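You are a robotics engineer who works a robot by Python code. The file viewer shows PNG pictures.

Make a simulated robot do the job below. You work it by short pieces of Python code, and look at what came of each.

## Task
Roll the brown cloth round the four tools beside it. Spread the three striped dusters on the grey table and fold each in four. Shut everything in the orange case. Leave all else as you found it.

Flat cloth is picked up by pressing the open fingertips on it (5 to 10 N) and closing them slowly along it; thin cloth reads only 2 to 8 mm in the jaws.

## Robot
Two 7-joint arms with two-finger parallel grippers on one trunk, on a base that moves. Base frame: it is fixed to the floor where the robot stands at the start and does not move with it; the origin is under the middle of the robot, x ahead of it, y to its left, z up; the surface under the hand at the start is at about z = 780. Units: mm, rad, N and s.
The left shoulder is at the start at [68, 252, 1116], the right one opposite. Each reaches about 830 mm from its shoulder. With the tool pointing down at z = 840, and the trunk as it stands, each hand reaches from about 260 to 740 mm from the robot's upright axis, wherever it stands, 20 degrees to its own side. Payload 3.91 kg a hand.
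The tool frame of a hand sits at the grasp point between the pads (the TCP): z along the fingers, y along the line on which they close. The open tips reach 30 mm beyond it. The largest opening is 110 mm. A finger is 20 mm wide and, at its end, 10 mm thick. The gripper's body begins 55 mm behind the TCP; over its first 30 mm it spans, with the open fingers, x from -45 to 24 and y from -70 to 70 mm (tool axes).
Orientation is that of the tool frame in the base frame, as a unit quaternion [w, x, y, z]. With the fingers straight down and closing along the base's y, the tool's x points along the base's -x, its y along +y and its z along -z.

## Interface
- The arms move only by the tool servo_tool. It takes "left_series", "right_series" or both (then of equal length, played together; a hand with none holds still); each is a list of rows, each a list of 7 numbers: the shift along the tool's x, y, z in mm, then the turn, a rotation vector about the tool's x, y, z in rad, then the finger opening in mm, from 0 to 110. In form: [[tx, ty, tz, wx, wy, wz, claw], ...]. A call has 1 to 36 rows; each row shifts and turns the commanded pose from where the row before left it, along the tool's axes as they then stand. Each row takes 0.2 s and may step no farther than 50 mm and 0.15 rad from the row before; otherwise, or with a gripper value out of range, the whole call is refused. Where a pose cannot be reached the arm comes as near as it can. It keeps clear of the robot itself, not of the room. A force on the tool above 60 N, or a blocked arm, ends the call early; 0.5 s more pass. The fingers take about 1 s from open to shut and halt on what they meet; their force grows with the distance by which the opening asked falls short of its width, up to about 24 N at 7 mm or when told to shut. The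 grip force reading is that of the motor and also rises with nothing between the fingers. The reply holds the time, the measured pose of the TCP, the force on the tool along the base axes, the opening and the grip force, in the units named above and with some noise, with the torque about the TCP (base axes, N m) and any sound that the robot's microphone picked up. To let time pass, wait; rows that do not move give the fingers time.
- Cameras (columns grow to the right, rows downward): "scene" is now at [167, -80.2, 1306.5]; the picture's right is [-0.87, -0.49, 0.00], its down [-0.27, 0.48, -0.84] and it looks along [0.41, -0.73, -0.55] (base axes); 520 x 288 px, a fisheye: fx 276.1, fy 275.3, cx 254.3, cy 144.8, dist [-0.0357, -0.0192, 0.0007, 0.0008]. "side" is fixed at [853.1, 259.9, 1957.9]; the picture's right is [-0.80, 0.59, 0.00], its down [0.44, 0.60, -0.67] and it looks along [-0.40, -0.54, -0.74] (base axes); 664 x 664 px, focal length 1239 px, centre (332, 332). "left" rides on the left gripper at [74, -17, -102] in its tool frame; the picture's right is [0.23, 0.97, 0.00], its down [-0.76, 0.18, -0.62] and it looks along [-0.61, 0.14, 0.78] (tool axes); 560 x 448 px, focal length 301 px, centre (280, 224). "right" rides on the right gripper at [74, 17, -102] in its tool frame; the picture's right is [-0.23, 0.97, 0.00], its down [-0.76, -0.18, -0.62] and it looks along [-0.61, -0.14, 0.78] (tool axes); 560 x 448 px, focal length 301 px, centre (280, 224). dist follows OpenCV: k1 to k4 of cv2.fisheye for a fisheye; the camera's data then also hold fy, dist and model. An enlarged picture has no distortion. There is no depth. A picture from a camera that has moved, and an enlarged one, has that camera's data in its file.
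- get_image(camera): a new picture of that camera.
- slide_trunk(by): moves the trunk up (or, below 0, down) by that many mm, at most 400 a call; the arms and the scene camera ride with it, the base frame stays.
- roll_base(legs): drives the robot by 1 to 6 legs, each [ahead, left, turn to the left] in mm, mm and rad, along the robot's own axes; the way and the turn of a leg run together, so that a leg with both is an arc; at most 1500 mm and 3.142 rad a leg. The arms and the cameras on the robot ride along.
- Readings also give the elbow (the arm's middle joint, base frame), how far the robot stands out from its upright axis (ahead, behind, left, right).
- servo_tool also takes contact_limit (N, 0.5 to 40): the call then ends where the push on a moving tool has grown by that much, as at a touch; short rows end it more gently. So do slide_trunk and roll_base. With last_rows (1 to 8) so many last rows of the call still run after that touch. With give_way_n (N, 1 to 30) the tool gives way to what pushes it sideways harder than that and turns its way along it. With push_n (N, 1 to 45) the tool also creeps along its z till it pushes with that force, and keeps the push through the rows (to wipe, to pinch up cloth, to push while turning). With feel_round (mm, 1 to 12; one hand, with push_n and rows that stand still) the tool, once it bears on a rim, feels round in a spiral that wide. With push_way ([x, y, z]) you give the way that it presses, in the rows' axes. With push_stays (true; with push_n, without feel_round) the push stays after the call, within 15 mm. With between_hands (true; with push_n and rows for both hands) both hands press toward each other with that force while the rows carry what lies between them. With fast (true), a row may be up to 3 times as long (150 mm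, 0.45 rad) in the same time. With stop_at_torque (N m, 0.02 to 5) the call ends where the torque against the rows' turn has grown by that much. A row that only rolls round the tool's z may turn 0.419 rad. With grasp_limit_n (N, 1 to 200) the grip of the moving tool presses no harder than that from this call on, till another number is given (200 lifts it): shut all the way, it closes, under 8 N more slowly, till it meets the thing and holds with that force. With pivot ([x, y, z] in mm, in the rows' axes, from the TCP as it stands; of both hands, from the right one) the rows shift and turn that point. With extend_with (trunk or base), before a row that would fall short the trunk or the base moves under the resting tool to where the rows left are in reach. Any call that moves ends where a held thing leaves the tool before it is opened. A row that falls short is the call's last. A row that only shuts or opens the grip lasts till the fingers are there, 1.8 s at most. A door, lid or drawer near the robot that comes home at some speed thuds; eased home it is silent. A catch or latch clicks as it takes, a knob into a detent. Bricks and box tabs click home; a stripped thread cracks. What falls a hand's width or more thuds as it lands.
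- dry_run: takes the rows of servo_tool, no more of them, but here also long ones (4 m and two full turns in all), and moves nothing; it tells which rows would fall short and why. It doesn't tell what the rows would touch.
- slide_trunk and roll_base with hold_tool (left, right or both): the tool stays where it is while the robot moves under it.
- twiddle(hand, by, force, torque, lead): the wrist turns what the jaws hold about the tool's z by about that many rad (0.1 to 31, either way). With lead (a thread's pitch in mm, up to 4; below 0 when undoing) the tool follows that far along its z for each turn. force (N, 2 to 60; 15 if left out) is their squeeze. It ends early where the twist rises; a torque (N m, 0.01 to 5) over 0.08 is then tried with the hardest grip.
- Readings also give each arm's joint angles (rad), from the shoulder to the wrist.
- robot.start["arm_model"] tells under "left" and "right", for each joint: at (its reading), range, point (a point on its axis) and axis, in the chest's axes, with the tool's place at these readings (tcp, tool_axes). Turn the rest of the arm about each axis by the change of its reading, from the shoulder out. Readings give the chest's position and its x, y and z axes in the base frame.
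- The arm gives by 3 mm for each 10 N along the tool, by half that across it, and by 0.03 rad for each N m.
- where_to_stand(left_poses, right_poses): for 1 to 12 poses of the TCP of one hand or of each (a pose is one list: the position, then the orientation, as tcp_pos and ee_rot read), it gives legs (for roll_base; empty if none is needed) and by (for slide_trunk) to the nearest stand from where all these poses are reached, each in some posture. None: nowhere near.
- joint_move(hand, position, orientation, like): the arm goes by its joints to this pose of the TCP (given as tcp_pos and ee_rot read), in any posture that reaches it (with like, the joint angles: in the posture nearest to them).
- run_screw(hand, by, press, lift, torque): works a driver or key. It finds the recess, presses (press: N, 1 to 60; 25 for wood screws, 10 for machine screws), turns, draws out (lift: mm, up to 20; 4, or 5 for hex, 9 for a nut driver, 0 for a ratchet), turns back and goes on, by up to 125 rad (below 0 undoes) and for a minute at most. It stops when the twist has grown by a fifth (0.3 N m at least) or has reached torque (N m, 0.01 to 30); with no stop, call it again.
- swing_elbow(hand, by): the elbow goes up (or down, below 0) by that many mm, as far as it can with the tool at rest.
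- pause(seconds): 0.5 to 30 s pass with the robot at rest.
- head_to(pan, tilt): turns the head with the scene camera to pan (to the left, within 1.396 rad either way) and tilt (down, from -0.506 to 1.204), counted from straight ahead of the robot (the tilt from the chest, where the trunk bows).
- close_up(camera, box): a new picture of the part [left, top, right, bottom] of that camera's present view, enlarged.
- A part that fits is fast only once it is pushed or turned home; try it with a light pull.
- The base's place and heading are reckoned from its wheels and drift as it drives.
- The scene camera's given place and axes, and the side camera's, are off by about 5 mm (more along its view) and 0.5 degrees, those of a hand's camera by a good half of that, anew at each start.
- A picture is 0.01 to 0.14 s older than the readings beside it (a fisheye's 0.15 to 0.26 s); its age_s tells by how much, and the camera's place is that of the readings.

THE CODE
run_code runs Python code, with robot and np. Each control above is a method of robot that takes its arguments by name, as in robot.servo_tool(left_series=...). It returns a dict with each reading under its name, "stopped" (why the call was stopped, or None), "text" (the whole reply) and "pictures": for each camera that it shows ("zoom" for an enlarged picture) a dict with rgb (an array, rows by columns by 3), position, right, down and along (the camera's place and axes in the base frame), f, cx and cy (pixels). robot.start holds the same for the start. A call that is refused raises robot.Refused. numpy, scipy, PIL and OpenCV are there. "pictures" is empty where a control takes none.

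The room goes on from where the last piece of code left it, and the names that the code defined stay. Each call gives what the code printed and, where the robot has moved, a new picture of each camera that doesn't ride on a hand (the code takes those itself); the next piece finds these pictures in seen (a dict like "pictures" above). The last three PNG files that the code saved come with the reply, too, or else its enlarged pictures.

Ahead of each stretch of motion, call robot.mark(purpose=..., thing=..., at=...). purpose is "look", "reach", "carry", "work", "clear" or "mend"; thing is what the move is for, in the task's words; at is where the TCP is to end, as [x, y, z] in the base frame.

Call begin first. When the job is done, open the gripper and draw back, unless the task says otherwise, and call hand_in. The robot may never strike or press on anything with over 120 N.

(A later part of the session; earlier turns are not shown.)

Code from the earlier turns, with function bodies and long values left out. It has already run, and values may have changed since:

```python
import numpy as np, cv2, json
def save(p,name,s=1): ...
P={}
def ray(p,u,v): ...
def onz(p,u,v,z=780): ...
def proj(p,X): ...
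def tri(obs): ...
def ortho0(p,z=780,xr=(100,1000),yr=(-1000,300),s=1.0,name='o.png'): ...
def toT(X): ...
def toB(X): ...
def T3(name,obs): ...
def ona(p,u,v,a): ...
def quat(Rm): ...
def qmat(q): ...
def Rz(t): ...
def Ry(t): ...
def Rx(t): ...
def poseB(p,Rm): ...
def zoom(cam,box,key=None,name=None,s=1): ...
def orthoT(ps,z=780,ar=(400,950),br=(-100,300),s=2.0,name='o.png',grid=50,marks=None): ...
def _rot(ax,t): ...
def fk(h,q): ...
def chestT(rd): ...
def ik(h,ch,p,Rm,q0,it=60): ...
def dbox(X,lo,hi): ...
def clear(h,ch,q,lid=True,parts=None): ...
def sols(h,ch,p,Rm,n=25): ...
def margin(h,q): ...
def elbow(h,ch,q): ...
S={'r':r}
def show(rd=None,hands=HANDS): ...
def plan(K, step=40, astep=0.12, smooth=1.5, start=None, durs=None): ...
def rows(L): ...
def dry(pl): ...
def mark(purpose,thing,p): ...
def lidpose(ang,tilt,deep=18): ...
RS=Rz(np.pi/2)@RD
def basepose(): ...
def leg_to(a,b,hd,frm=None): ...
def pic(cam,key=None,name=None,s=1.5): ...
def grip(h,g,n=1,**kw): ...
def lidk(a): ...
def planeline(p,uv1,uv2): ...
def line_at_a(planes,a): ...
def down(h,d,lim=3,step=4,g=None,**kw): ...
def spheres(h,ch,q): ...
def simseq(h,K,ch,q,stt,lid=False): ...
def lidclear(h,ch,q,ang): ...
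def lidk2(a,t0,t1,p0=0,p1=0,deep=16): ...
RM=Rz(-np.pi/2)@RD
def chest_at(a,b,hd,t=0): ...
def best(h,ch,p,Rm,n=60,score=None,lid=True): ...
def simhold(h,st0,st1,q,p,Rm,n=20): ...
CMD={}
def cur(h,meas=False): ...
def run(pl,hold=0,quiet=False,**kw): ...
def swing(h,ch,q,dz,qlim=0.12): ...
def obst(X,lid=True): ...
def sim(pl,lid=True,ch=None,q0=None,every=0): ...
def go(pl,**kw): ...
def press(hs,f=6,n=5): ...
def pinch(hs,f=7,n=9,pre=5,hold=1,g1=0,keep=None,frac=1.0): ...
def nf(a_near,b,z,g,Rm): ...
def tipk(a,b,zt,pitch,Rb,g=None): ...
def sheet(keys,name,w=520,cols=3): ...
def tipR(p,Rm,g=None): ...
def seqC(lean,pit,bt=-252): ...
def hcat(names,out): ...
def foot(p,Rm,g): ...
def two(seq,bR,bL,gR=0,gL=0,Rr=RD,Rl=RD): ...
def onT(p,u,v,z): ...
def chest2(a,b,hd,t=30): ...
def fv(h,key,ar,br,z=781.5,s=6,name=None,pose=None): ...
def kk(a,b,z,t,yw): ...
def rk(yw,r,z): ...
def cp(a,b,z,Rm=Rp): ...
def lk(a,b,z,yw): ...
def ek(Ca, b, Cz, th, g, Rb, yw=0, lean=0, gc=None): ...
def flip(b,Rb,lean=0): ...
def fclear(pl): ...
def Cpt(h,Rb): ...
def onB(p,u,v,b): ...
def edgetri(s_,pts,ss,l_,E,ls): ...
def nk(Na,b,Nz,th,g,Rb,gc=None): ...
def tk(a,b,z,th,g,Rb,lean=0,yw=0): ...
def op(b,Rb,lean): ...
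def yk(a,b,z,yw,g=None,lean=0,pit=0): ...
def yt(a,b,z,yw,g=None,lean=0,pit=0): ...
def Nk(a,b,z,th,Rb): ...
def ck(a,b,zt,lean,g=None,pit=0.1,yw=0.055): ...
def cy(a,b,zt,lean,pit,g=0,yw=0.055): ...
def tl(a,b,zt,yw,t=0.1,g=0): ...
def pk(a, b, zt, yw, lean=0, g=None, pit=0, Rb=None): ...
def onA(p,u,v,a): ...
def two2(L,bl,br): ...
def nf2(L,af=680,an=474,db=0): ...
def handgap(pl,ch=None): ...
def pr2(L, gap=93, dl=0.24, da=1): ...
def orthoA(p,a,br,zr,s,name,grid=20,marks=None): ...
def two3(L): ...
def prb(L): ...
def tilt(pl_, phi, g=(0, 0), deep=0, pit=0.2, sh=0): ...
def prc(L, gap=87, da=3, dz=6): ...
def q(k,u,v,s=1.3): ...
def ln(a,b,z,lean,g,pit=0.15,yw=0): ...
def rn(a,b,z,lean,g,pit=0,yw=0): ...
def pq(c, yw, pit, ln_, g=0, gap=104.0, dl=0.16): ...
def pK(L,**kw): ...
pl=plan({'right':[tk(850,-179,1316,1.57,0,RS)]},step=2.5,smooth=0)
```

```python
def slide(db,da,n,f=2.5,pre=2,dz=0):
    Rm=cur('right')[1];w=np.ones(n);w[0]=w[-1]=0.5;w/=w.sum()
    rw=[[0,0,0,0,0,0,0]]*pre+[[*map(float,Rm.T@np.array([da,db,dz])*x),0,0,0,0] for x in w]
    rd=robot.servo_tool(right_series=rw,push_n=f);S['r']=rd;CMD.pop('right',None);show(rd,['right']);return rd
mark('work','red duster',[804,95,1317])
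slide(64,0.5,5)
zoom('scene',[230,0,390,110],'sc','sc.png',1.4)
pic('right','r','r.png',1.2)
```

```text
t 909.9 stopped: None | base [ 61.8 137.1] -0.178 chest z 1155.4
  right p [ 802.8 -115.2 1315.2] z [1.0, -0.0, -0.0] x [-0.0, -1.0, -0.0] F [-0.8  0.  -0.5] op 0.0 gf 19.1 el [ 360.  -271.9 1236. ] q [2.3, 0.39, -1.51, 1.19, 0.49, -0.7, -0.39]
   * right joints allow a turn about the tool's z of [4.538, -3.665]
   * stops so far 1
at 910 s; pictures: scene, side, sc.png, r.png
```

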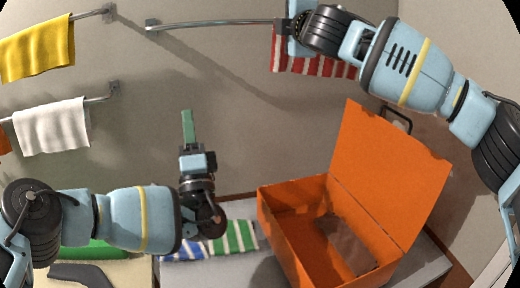

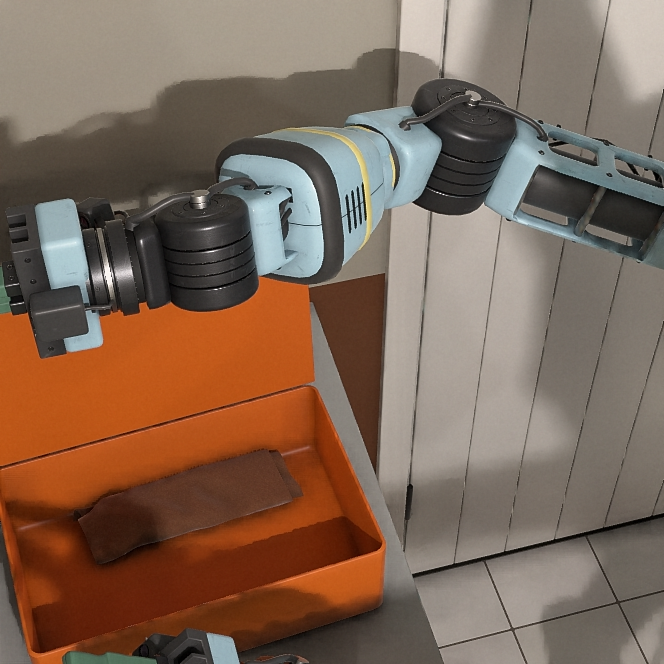

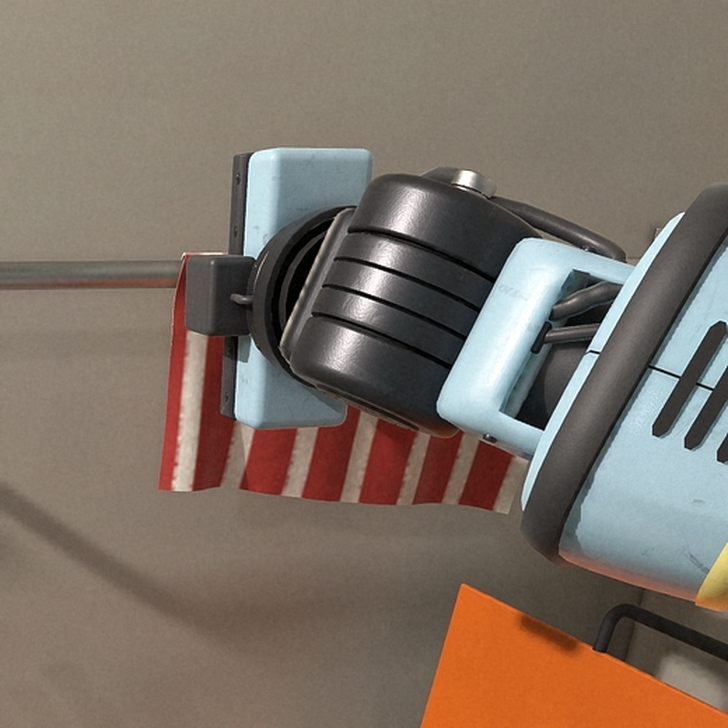

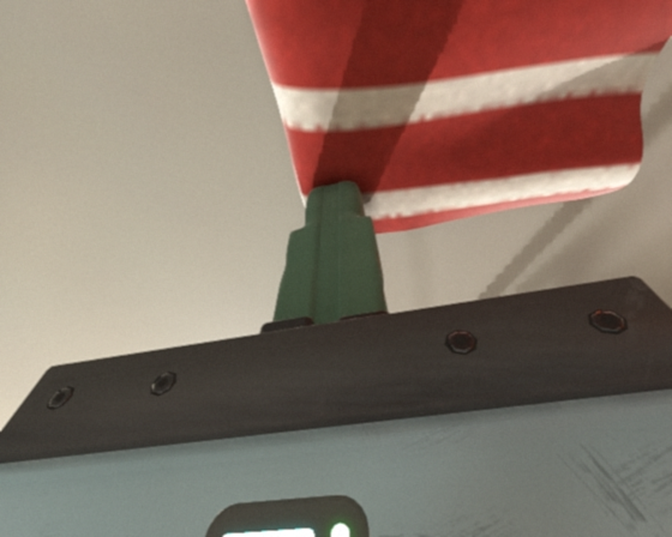

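```python
orthoA(P['sc'],838,(-400,-40),(1140,1340),3,'o.png',grid=10)
orthoA(P['rail'],838,(-464,-104),(1140,1340),3,'o1.png',grid=10)
```

```text
at 910 s; pictures: o.png, o1.png
```

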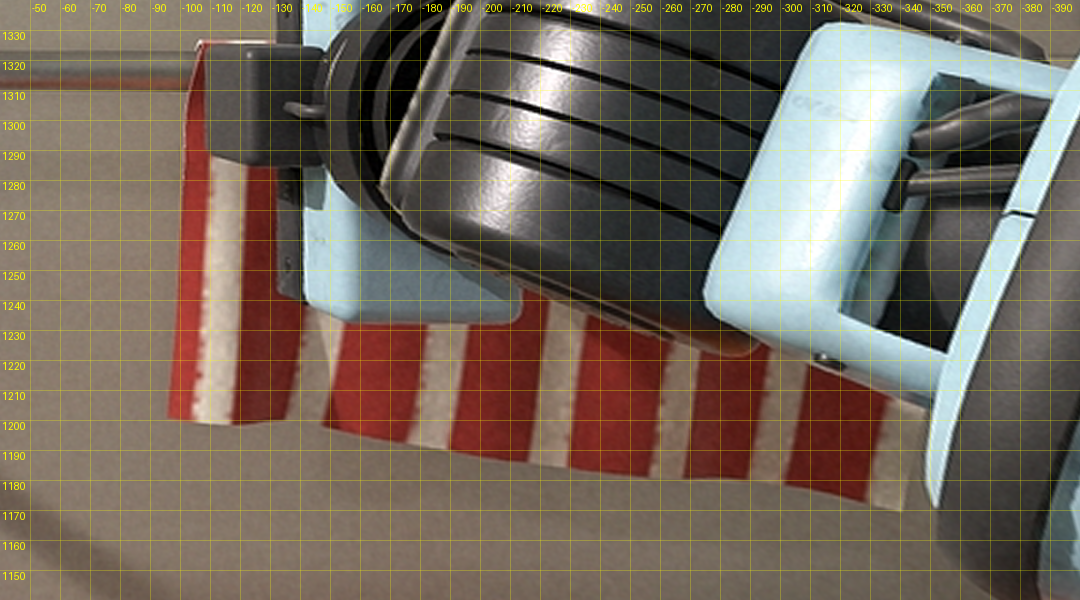

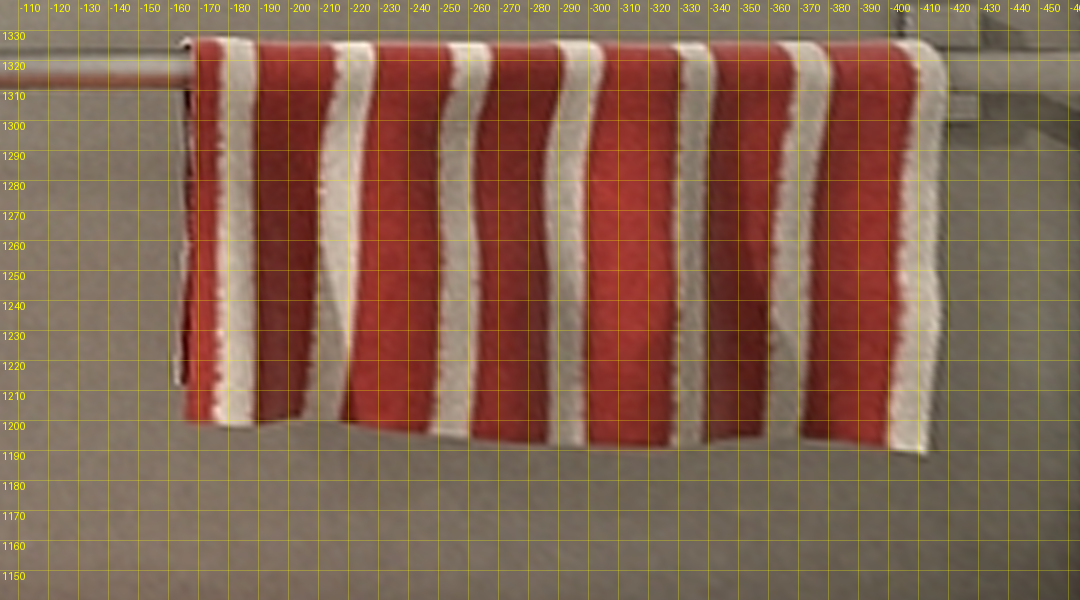

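```python
Kr=[tk(790,-130,1305,1.62,10,RS),tk(765,-170,1215,1.95,26,RS,lean=0.08),tk(790,-205,1150,2.33,28,RS,lean=0.12)]
pl=plan({'left':[(None,None,None)]*3,'right':Kr},step=[22,36,30],astep=0.14,smooth=1.3)
hg=handgap(pl);pl.pop('left');m=sim(pl,every=3);ok=dry(pl)
pl2=plan({'right':[tk(836,-207,1206,2.33,28,RS,lean=0.12),tk(836,-60,1218,2.33,0,RS,lean=0.12)]},step=[20,40],start={'right':Kr[-1]})
full={'right':pl['right']+pl2['right'][1:]};sim(full);dry(full)
```

```text
hand gap (173, 9, 'wrist', 'wrist')
    right 0 True [ 802.8 -115.2 1315.2] el [ 359.8 -272.2 1235.5] [2.3, 0.39, -1.51, 1.19, 0.49, -0.7, -0.39] (106, 'rail', 'body')
    right 3 True [ 761.9 -131.3 1297.9] el [ 337.4 -317.3 1213.2] [2.24, 0.54, -1.48, 1.47, 0.29, -0.78, -0.24] (106, 'lid', 'elbow')
    right 6 True [ 740.4 -165.3 1210.6] el [ 323.  -342.5 1111. ] [1.88, 0.63, -1.37, 1.6, -0.49, -0.86, 0.19] (36, 'lid', 'fore')
    right 9 True [ 764.6 -197.3 1138.5] el [ 339.3 -297.2 1042.2] [1.65, 0.47, -1.33, 1.18, -1.31, -0.97, 0.85] (23, 'lid', 'cam')
    right 10 True [ 768.4 -201.4 1129.5] el [ 344.9 -286.3 1038.7] [1.65, 0.44, -1.34, 1.09, -1.38, -1.02, 0.94] (17, 'lid', 'cam')
 sim right worst (17, 'lid', 'cam', 10) arm (24, 'lid', 'fore', 8) ok True q [1.65, 0.44, -1.34, 1.09, -1.38, -1.02, 0.94]
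dry 10 rows: every row is in reach
 sim right worst (17, 'lid', 'cam', 10) arm (24, 'lid', 'fore', 8) ok True q [1.78, 0.04, -1.3, 0.8, -1.31, -0.97, 0.79]
dry 19 rows: every row is in reach
at 910 s; pictures: scene, side
```

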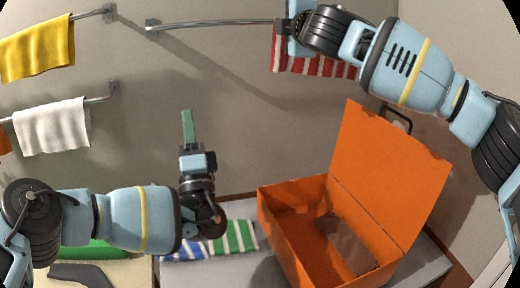

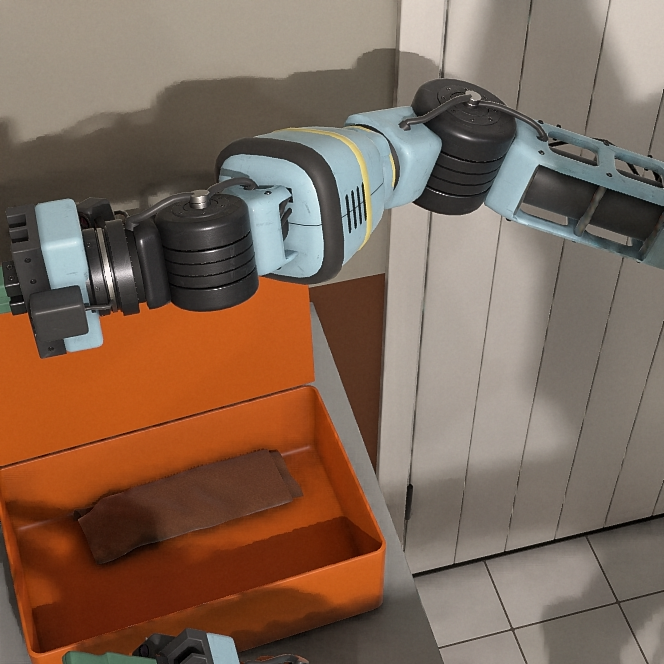

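```python
Kr=[tk(790,-118,1305,1.62,10,RS,lean=0.05),tk(770,-135,1215,1.95,26,RS,lean=0.22),tk(792,-188,1150,2.33,28,RS,lean=0.3)]
pl=plan({'left':[(None,None,None)]*3,'right':Kr},step=[22,36,30],astep=0.14,smooth=1.3)
hg=handgap(pl);pl.pop('left');m=sim(pl,every=3);ok=dry(pl)
pl2=plan({'right':[tk(836,-205,1206,2.33,28,RS,lean=0.3),tk(836,-60,1218,2.33,0,RS,lean=0.3)]},step=[20,40],start={'right':Kr[-1]})
full={'right':pl['right']+pl2['right'][1:]};m2=sim(full);ok2=dry(full)
if ok and ok2 and m>30:
    mark('reach','red duster',pl['right'][-1][0])
    run(pl)
    zoom('scene',[250,10,390,130],'sc','sc.png',1.5)
    pic('right','r','r.png',1.5)
```

```text
hand gap (116, 8, 'wrist', 'wrist')
    right 0 True [ 802.8 -115.2 1315.2] el [ 359.8 -272.2 1235.5] [2.3, 0.39, -1.51, 1.19, 0.49, -0.7, -0.39] (106, 'rail', 'body')
    right 3 True [ 761.3 -117.5 1295.7] el [ 346.1 -304.9 1214. ] [2.23, 0.5, -1.48, 1.47, 0.24, -0.88, -0.2] (101, 'lid', 'elbow')
    right 6 True [ 745.7 -131.4 1204.1] el [ 352.8 -305.7 1122.9] [1.94, 0.49, -1.49, 1.55, -0.48, -1.12, 0.23] (69, 'lid', 'fore')
    right 9 True [ 768.1 -173.5 1138.5] el [ 364.6 -267.9 1066.6] [1.76, 0.37, -1.52, 1.15, -1.01, -1.22, 0.75] (65, 'lid', 'fore')
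    right 10 True [ 771.2 -179.1 1130.3] el [ 367.8 -258.3 1061.4] [1.75, 0.34, -1.53, 1.07, -1.06, -1.25, 0.82] (60, 'lid', 'cam')
 sim right worst (60, 'lid', 'cam', 10) arm (64, 'lid', 'fore', 8) ok True q [1.75, 0.34, -1.53, 1.07, -1.06, -1.25, 0.82]
dry 10 rows: every row is in reach
 sim right worst (52, 'lid', 'cam', 14) arm (64, 'lid', 'fore', 8) ok True q [1.87, -0.07, -1.49, 0.66, -1.01, -1.16, 0.76]
dry 19 rows: every row is in reach
t 912.8 stopped: None | base [ 61.7 137. ] -0.178 chest z 1154.5
  right p [ 772.3 -179.5 1130.8] z [0.69, -0.29, 0.66] x [-0.21, -0.96, -0.2] F [-0.6  0.1 -0.6] op 28.8 gf 0.0 el [ 368.8 -258.7 1062.1] q [1.76, 0.34, -1.54, 1.06, -1.06, -1.24, 0.83]
   * right joints allow a turn about the tool's z of [2.269, -4.189]
   * stops so far 1
at 913 s; pictures: scene, side, sc.png, r.png
```

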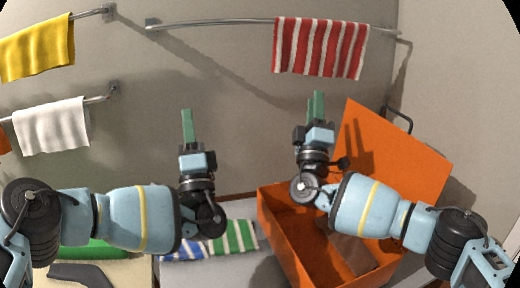

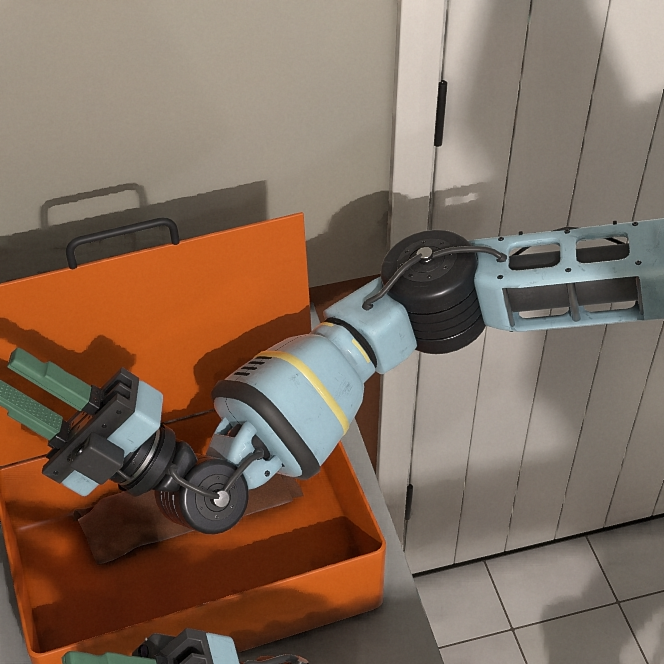

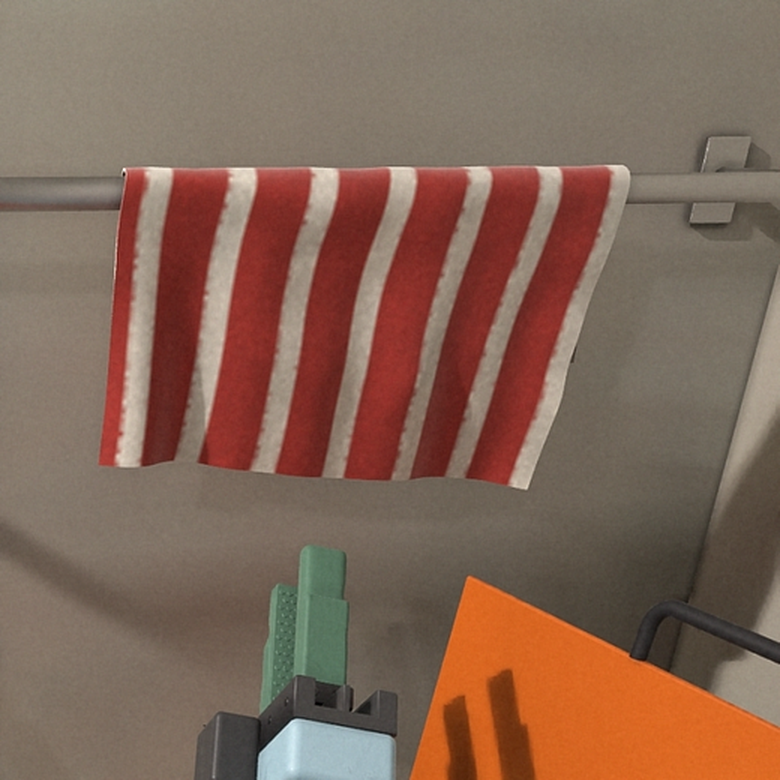

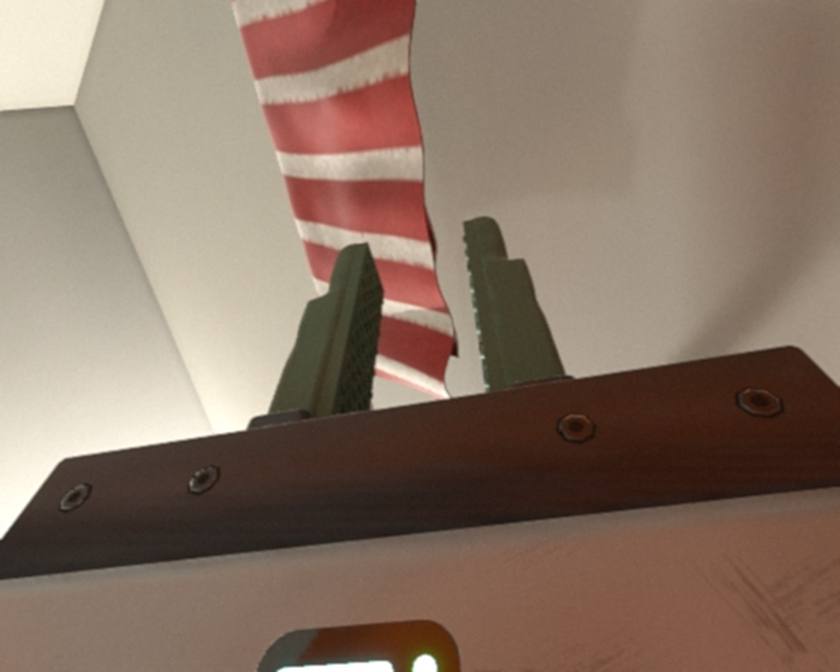

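```python
for nm,s_,r_ in [('w2',(187,461),(452,325)),('w3',(262,472),(434,256)),('w4',(334,478),(423,163)),('w5',(402,480),(409,55))]:
    T3(nm,[q('sc',*s_,1.5),q('r',*r_,1.5)])
```

```text
w2 [ 841.4 -143.8 1195. ] [2.2 2.2]
w3 [ 834.2 -181.6 1189.3] [1.9 1.9]
w4 [ 834.1 -221.7 1184. ] [2. 2.]
w5 [ 834.7 -260.8 1180.5] [2.3 2.3]
at 913 s; pictures: none, as the robot has not moved
```

```python
Kr=[tk(829,-211,1174,2.33,28,RS,lean=0.3),tk(835,-215,1203,2.33,24,RS,lean=0.3),tk(835,-215,1203,2.33,0,RS,lean=0.3)]
pl=plan({'right':Kr},step=[16,10,10],durs=[0,0,3],smooth=0.8)
mark('reach','red duster',pl['right'][-1][0])
go(pl,hold=2)
zoom('scene',[250,10,390,130],'sc','sc.png',1.3)
pic('right','r','r.png',1.3)
```

```text
sim right worst (39, 'lid', 'cam', 4) arm (67, 'lid', 'fore', 0) ok True q [1.86, 0.25, -1.52, 0.79, -1.05, -1.08, 0.94]
dry 10 rows: every row is in reach
t 916.0 stopped: None | base [ 61.8 137.1] -0.178 chest z 1154.4
  right p [ 814.  -206.6 1183.6] z [0.7, -0.3, 0.65] x [-0.21, -0.96, -0.21] F [-0.7  0.4 -0.7] op 2.1 gf 24.0 el [ 385.8 -233.1 1091.9] q [1.85, 0.25, -1.5, 0.8, -1.06, -1.07, 0.94]
   * left_mean force [1.42, -1.59, -4.24]
   * right_mean force [-0.47, 0.48, -0.71]
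   * right joints allow a turn about the tool's z of [2.094, -4.189]
   * stops so far 1
at 916 s; pictures: scene, side, sc.png, r.png
```

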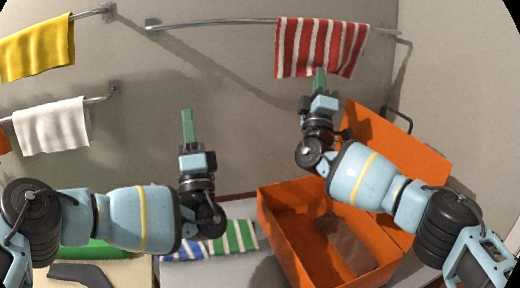

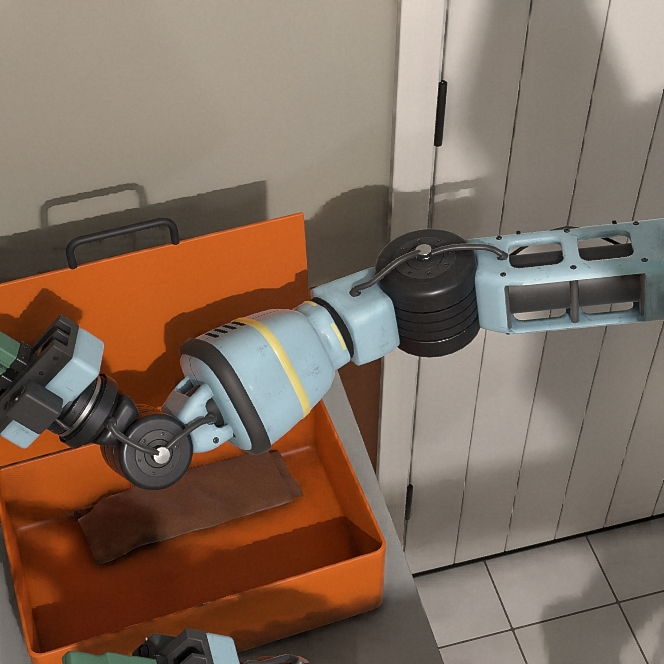

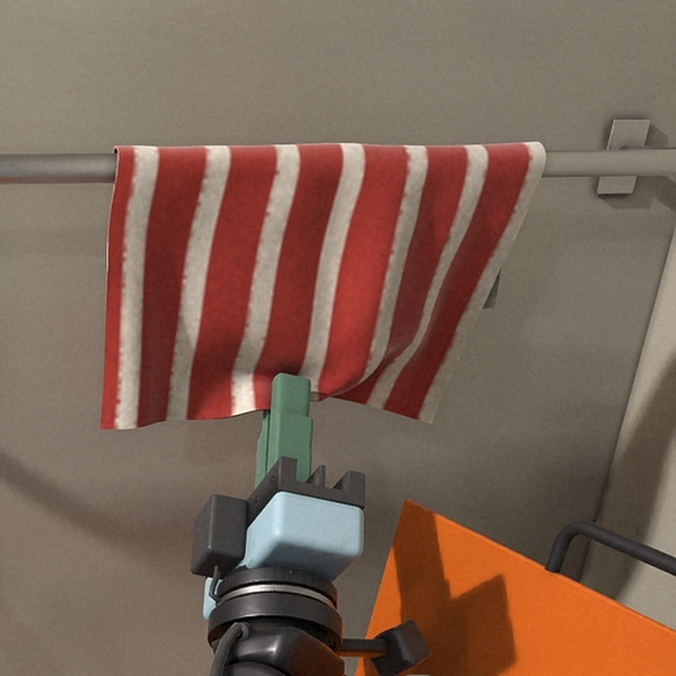

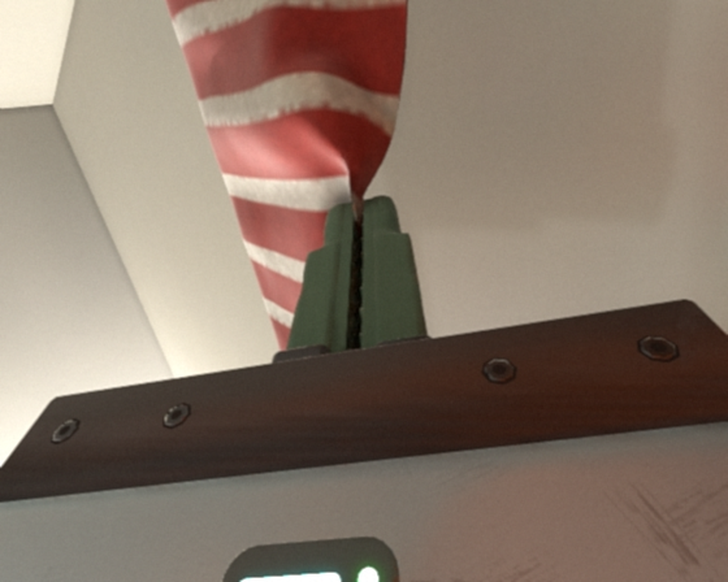

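```python
pl=plan({'right':[tk(833,-135,1213,2.33,0,RS,lean=0.28)]},step=16,smooth=1.0)
mark('carry','red duster',[812,-50,1195])
go(pl,hold=1)
zoom('scene',[210,5,380,135],'sc','sc.png',1.5)
```

```text
sim right worst (39, 'lid', 'cam', 0) arm (70, 'lid', 'fore', 0) ok True q [1.86, 0.14, -1.49, 0.83, -1.03, -1.13, 0.8]
dry 7 rows: every row is in reach
t 918.2 stopped: None | base [ 61.8 137.1] -0.178 chest z 1155.9
  right p [ 812.3 -126.2 1193.1] z [0.7, -0.28, 0.66] x [-0.21, -0.96, -0.19] F [-0.7  0.2 -0.7] op 2.1 gf 24.4 el [ 397.  -194.8 1095.9] q [1.86, 0.13, -1.51, 0.82, -1.02, -1.13, 0.81]
   * right joints allow a turn about the tool's z of [2.269, -4.014]
   * stops so far 1
at 918 s; pictures: scene, side, sc.png
```

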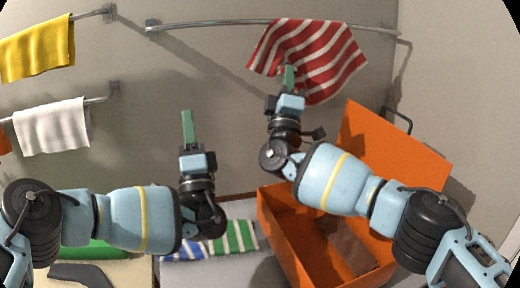

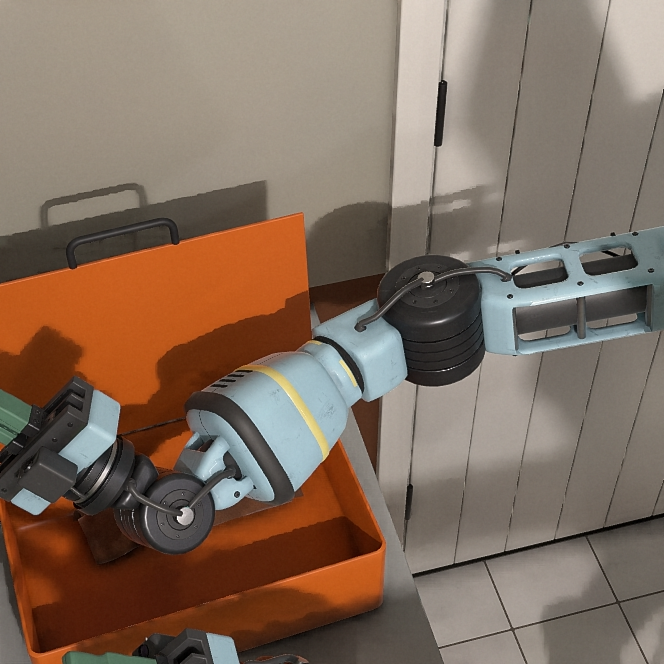

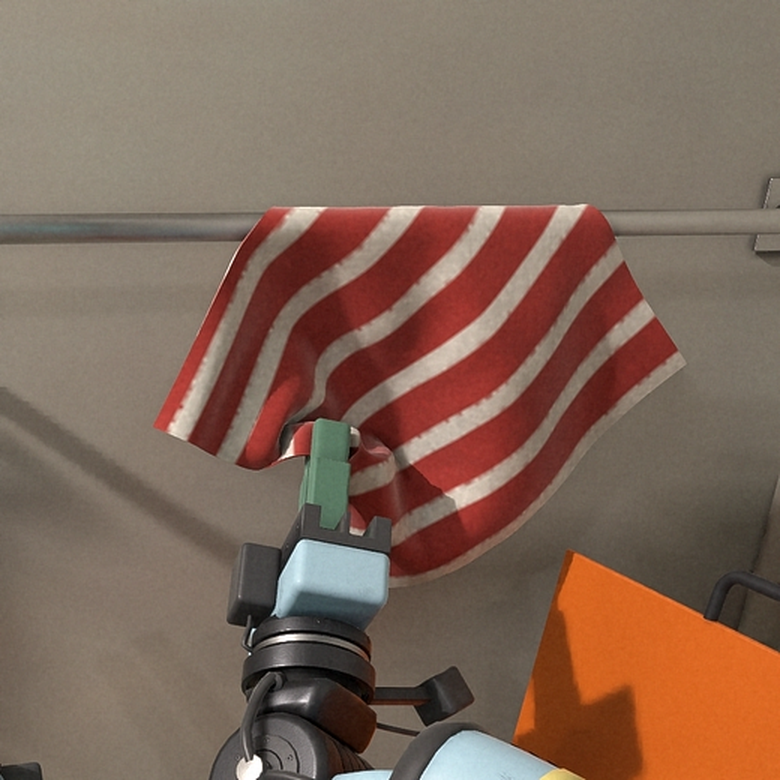

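```python
print(onA(P['sc'],153/1.5,428/1.5,835),onA(P['sc'],235/1.5,250/1.5,838),onA(P['sc'],235/1.5,463/1.5,835))
def lk(p,phi,g,pit=2.35): return tipR(p,Rx(phi)@Ry(-pit)@RM,g)
pl=plan({'left':[lk((797,5,1178),0.8,30)],'right':[(None,None,None)]},step=30,astep=0.14,smooth=1.0)
hg=handgap(pl)
pl2=plan({'left':[lk((835,-55,1212),0.8,30)],'right':[(None,None,None)]},step=30,astep=0.14,smooth=1.0);handgap(pl2);dry({'left':pl2['left']})
pl.pop('right');m=sim(pl);ok=dry(pl)
if ok and hg>10 and m>10:
    mark('reach','red duster',pl['left'][-1][0])
    run(pl)
    zoom('scene',[200,5,370,135],'sc','sc.png',1.5)
    pic('left','l','l.png',1.5)
```

```text
[ 835.   -37.9 1217.3] [ 838.   -84.  1305.2] [ 835.   -85.4 1195. ]
 hand gap (48, 7, 'body', 'wrist')
 hand gap (8, 7, 'body', 'body')
dry 7 rows: every row is in reach
 sim left worst (141, 'wallB', 'body', 7) arm (142, 'caseL', 'wrist', 0) ok True q [2.33, 0.12, -2.37, 1.3, -0.57, -1.18, 0.21]
dry 7 rows: every row is in reach
t 922.7 stopped: None | base [ 61.8 137.1] -0.178 chest z 1155.0
  left p [ 774.8   18.8 1162.6] z [0.71, -0.5, 0.49] x [-0.0, 0.7, 0.72] F [ 2.4 -1.  -4. ] op 31.1 gf 0.0 el [ 496.7  358.9 1192. ] q [2.21, 0.21, -2.14, 1.3, -0.71, -1.08, 0.06]
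   * left joints allow a turn about the tool's z of [3.316, -6.283]
   * stops so far 1
at 923 s; pictures: scene, side, sc.png, l.png
```

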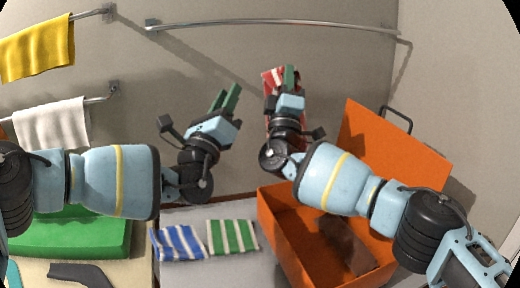

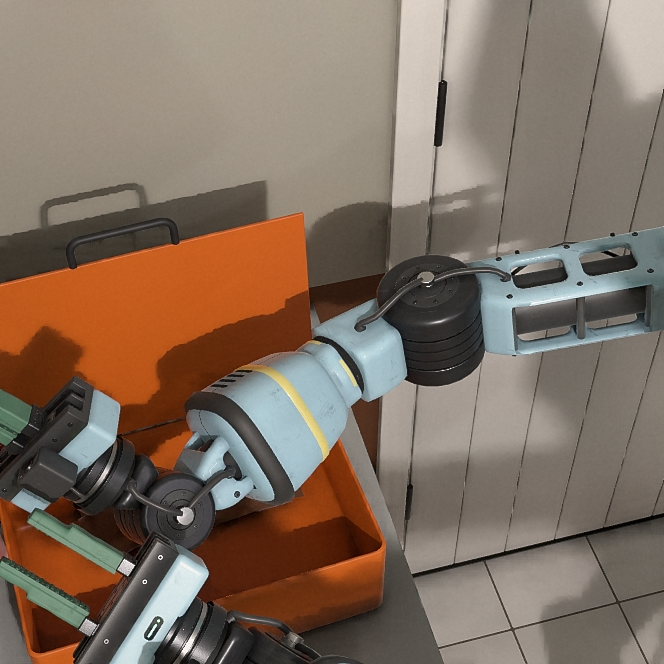

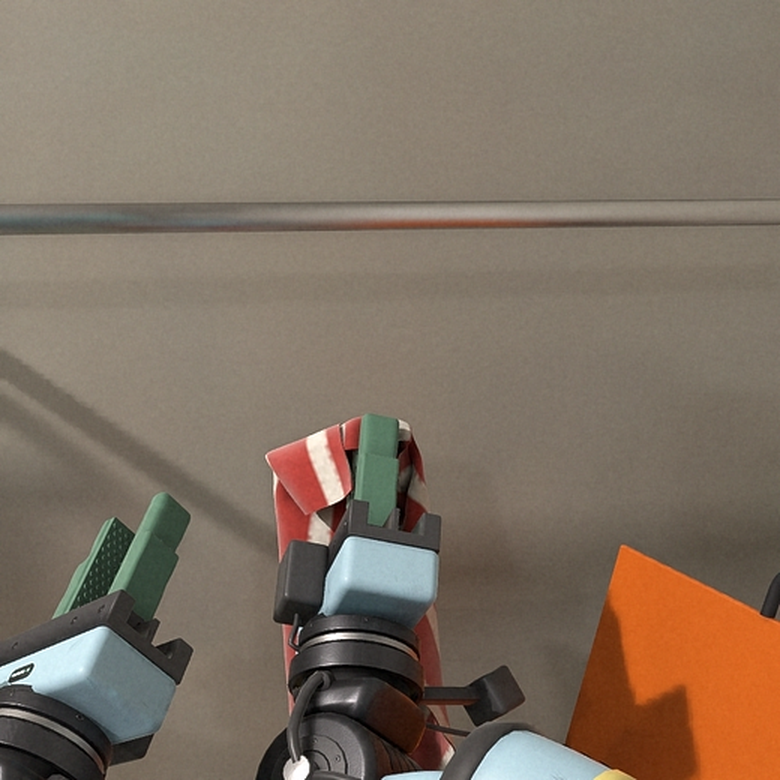

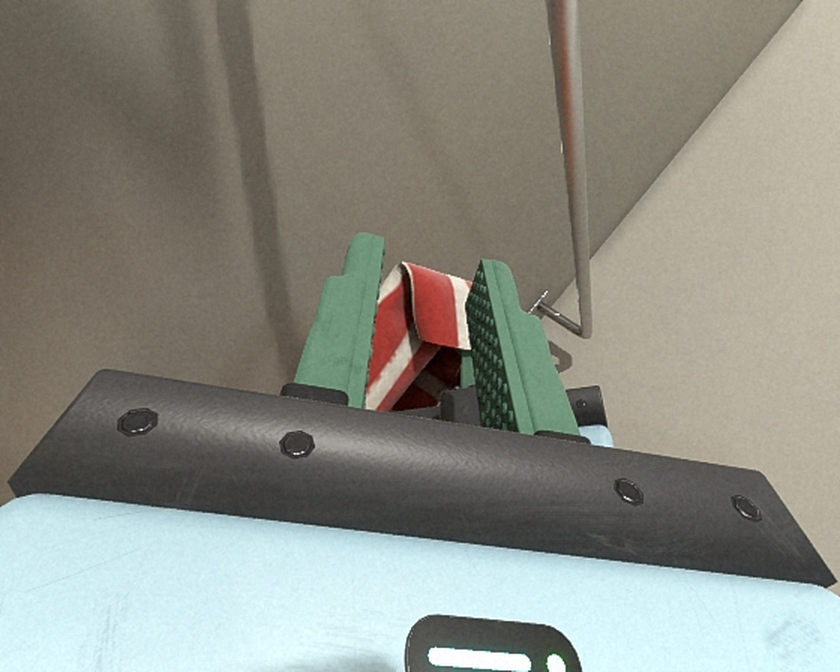

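```python
Kr=[tk(735,-100,1215,1.85,0,RS,lean=0.15),tk(660,-40,1190,1.25,0,RS),tk(650,10,1130,0.6,0,RS,lean=-0.1)]
Kl=[lk((730,110,1140),0.5,30,2.0),lk((670,180,1080),0.2,34,1.55),tk(620,200,1030,1.2,36,RM,lean=0.4)]
pl=plan({'left':Kl,'right':Kr},step=[34,34,30],astep=0.14,smooth=1.5)
hg=handgap(pl);m=sim(pl);ok=dry(pl)
if ok and hg>10 and m>10:
    mark('carry','red duster',pl['right'][-1][0])
    run(pl,hold=3)
    S['r']=robot.pause(seconds=0.8)
    zoom('scene',[150,60,370,280],'sc','sc.png',1.5)
    pic('left','l','l.png',1.4);pic('right','r','r.png',1.4)
```

```text
hand gap (48, 0, 'body', 'wrist')
 sim left worst (141, 'wallB', 'body', 0) arm (204, 'caseL', 'wrist', 0) ok True q [2.01, 0.98, -1.73, 2.42, 0.2, -1.19, 0.13]
 sim right worst (64, 'lid', 'elbow', 3) arm (64, 'lid', 'elbow', 3) ok True q [2.14, 0.32, -1.23, 1.59, 1.22, -1.56, -0.56]
dry 15 rows: every row is in reach
t 927.5 stopped: None | base [ 61.7 137. ] -0.178 chest z 1156.2
  left p [ 592.7  211.5 1039.9] z [0.86, -0.39, -0.34] x [0.37, 0.92, -0.14] F [ 2.4  1.1 -1. ] op 37.0 gf 0.0 el [ 420.2  591.8 1137.9] q [2.0, 0.98, -1.72, 2.42, 0.2, -1.2, 0.12]
  right p [ 632.7    6.5 1153.6] z [0.57, 0.11, -0.82] x [0.06, -0.99, -0.08] F [-0.5  0.  -0.5] op 2.1 gf 23.8 el [ 374.9 -260.  1200.1] q [2.15, 0.34, -1.26, 1.6, 1.23, -1.53, -0.56]
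   * left_mean force [2.48, 0.09, -1.0]
   * right_mean force [-0.34, 0.24, -0.44]
   * left joints allow a turn about the tool's z of [3.665, -4.538]
   * right joints allow a turn about the tool's z of [3.84, -2.443]
   * stops so far 1
at 929 s; pictures: scene, side, sc.png, l.png, r.png
```

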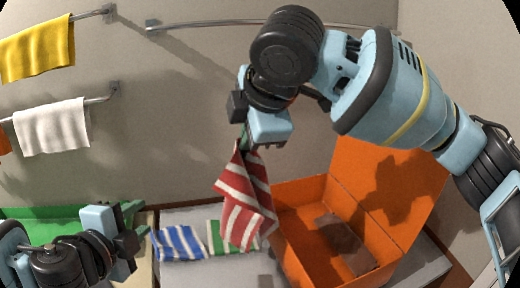

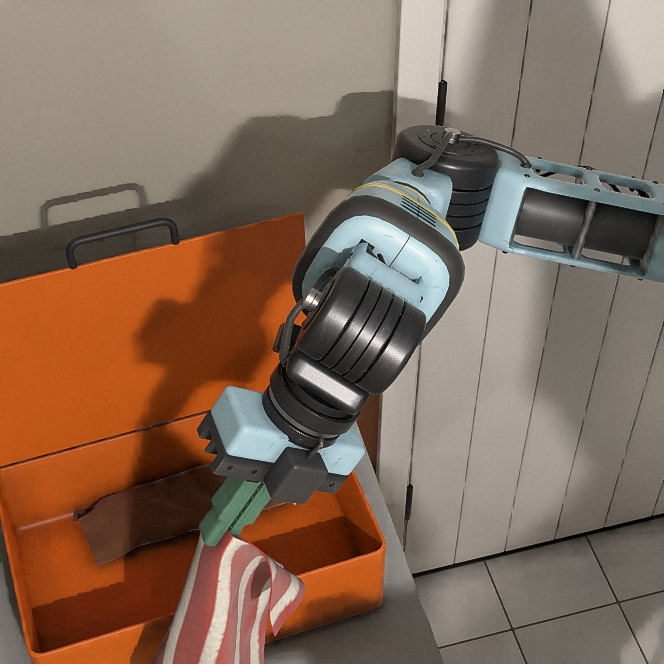

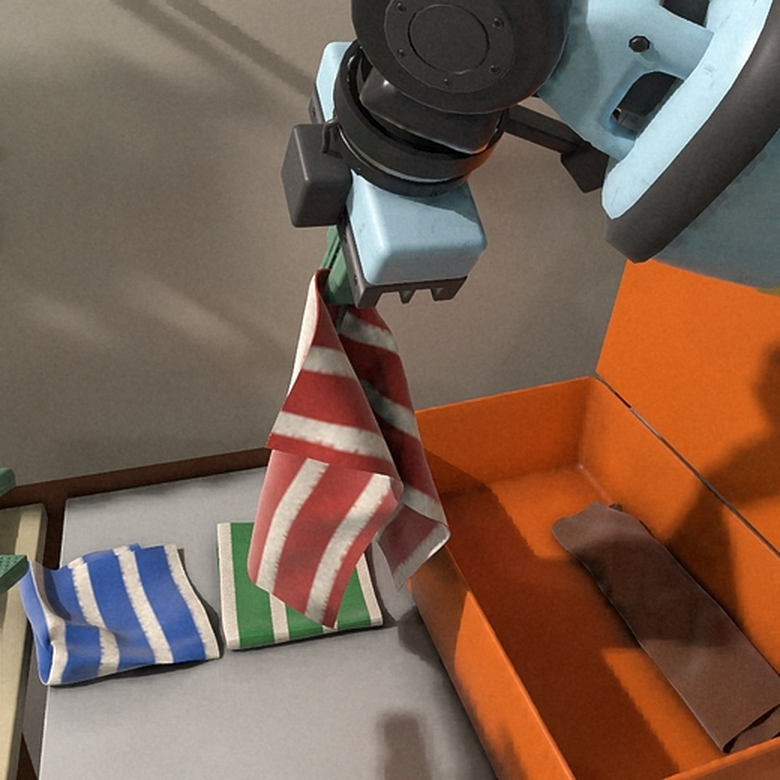

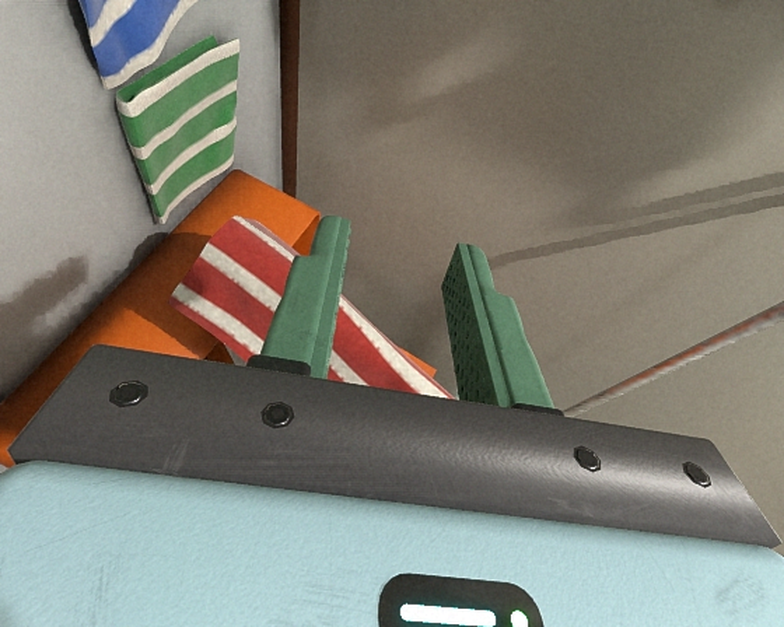

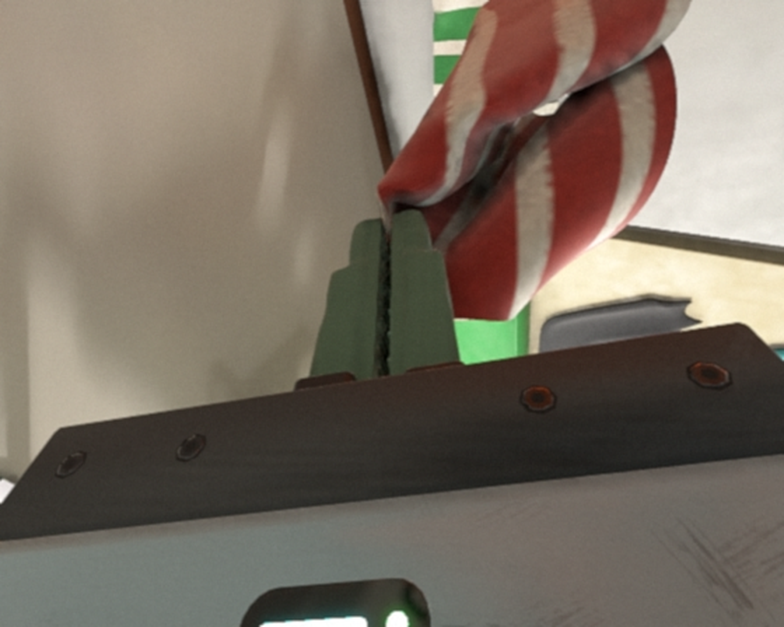

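```python
zoom('side',[170,514,320,664],'sd','sd.png',1.2)
zoom('scene',[200,130,290,260],'sc2','sc.png',1.6)
for a in (560,580,600,620,640):
    X=onA(P['sc'],267/1.5,446/1.5,a);u,v=proj(P['sd'],toB(X));u2,v2=proj(P['l'],toB(X));u3,v3=proj(P['r'],toB(X));print(X,u*1.2,v*1.2,'left',u2*1.4,v2*1.4,'right',u3*1.4,v3*1.4)
```

```text
[ 560.    61.5 1100.9] 919.368541802308 367.29536960331444 left 407.29067677694377 522.4605848120711 right 663.8050072126961 362.342989133082
[ 580.    59.4 1084.5] 786.2266531722294 443.64849397508567 left 396.2955502153326 475.2002008576485 right 616.8720123942804 314.1110094781676
[ 600.    57.2 1068.1] 655.7485084104285 518.4740362390637 left 386.36182012469675 432.50202039084365 right 578.5297849592718 274.70756759843005
[ 620.    55.1 1051.8] 527.8549597556698 591.8173854078232 left 377.3428728151148 393.73585336883446 right 546.6173756531107 241.9119047103222
[ 640.    52.9 1035.4] 402.46996431593 663.7221499388686 left 369.11790888037723 358.38246735833275 right 519.6425295473102 214.19046409901645
at 931 s; pictures: sd.png, sc.png
```

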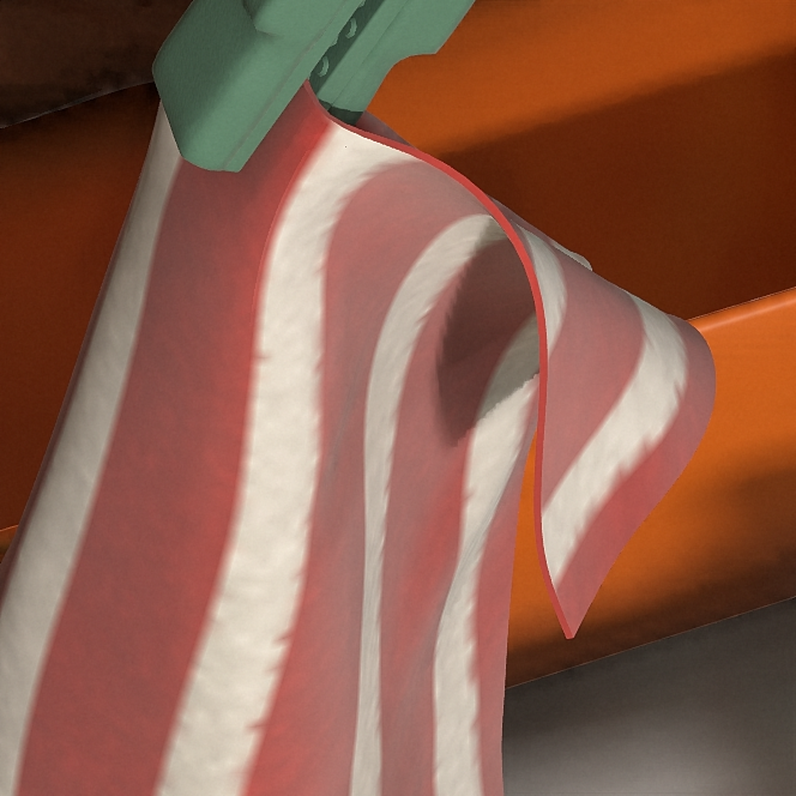

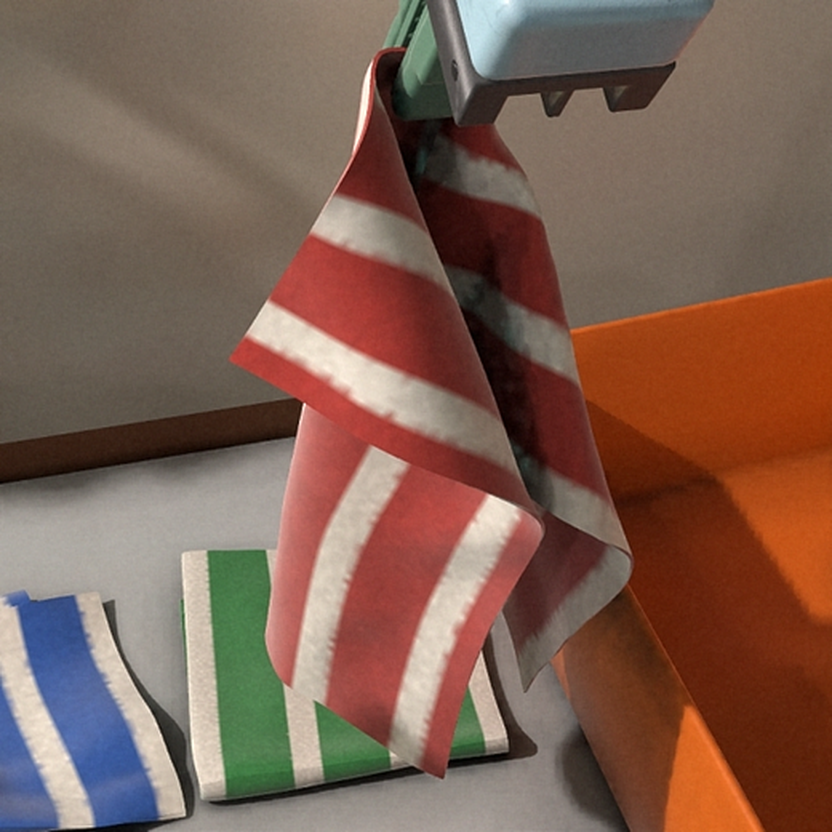

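```python
c0=T3('corner',[q('sc2',230,360,1.6),q('sd',570,637,1.2)])
h1=T3('hem w1 upper',[q('sc2',270,300,1.6),q('sd',541,520,1.2)])
h2=T3('hem w2 lower',[q('sc2',310,234,1.6),q('sd',545,350,1.2)])
h3=T3('hem w2 upper',[q('sc2',335,194,1.6),q('sd',535,275,1.2)])
for u,v in [(305,403),(375,447),(480,492)]:
    print((u,v),[(a,*[int(x*1.2) for x in proj(P['sd'],toB(onA(P['sc2'],u/1.6,v/1.6,a)))],np.round(onA(P['sc2'],u/1.6,v/1.6,a)[1:]).tolist()) for a in (590,600,610,620,630)])
```

```text
corner [ 617.8   70.2 1068.1] [2.4 2.4]
hem w1 upper [ 619.    58.5 1084.7] [3.1 3.1]
hem w2 lower [ 613.7   46.1 1108.4] [1.6 1.6]
hem w2 upper [ 613.4   39.5 1119.5] [2.1 2.1]
(305, 403) [(590, 710, 454, [52.0, 1074.0]), (600, 645, 490, [51.0, 1065.0]), (610, 581, 526, [49.0, 1057.0]), (620, 517, 562, [48.0, 1049.0]), (630, 455, 597, [47.0, 1041.0])]
(375, 447) [(590, 682, 417, [34.0, 1055.0]), (600, 619, 452, [32.0, 1046.0]), (610, 555, 486, [30.0, 1037.0]), (620, 493, 519, [29.0, 1028.0]), (630, 432, 553, [27.0, 1019.0])]
(480, 492) [(590, 639, 336, [5.0, 1032.0]), (600, 577, 367, [2.0, 1023.0]), (610, 515, 398, [-0.0, 1013.0]), (620, 454, 429, [-3.0, 1004.0]), (630, 394, 459, [-6.0, 994.0])]
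at 931 s; pictures: none, as the robot has not moved
```

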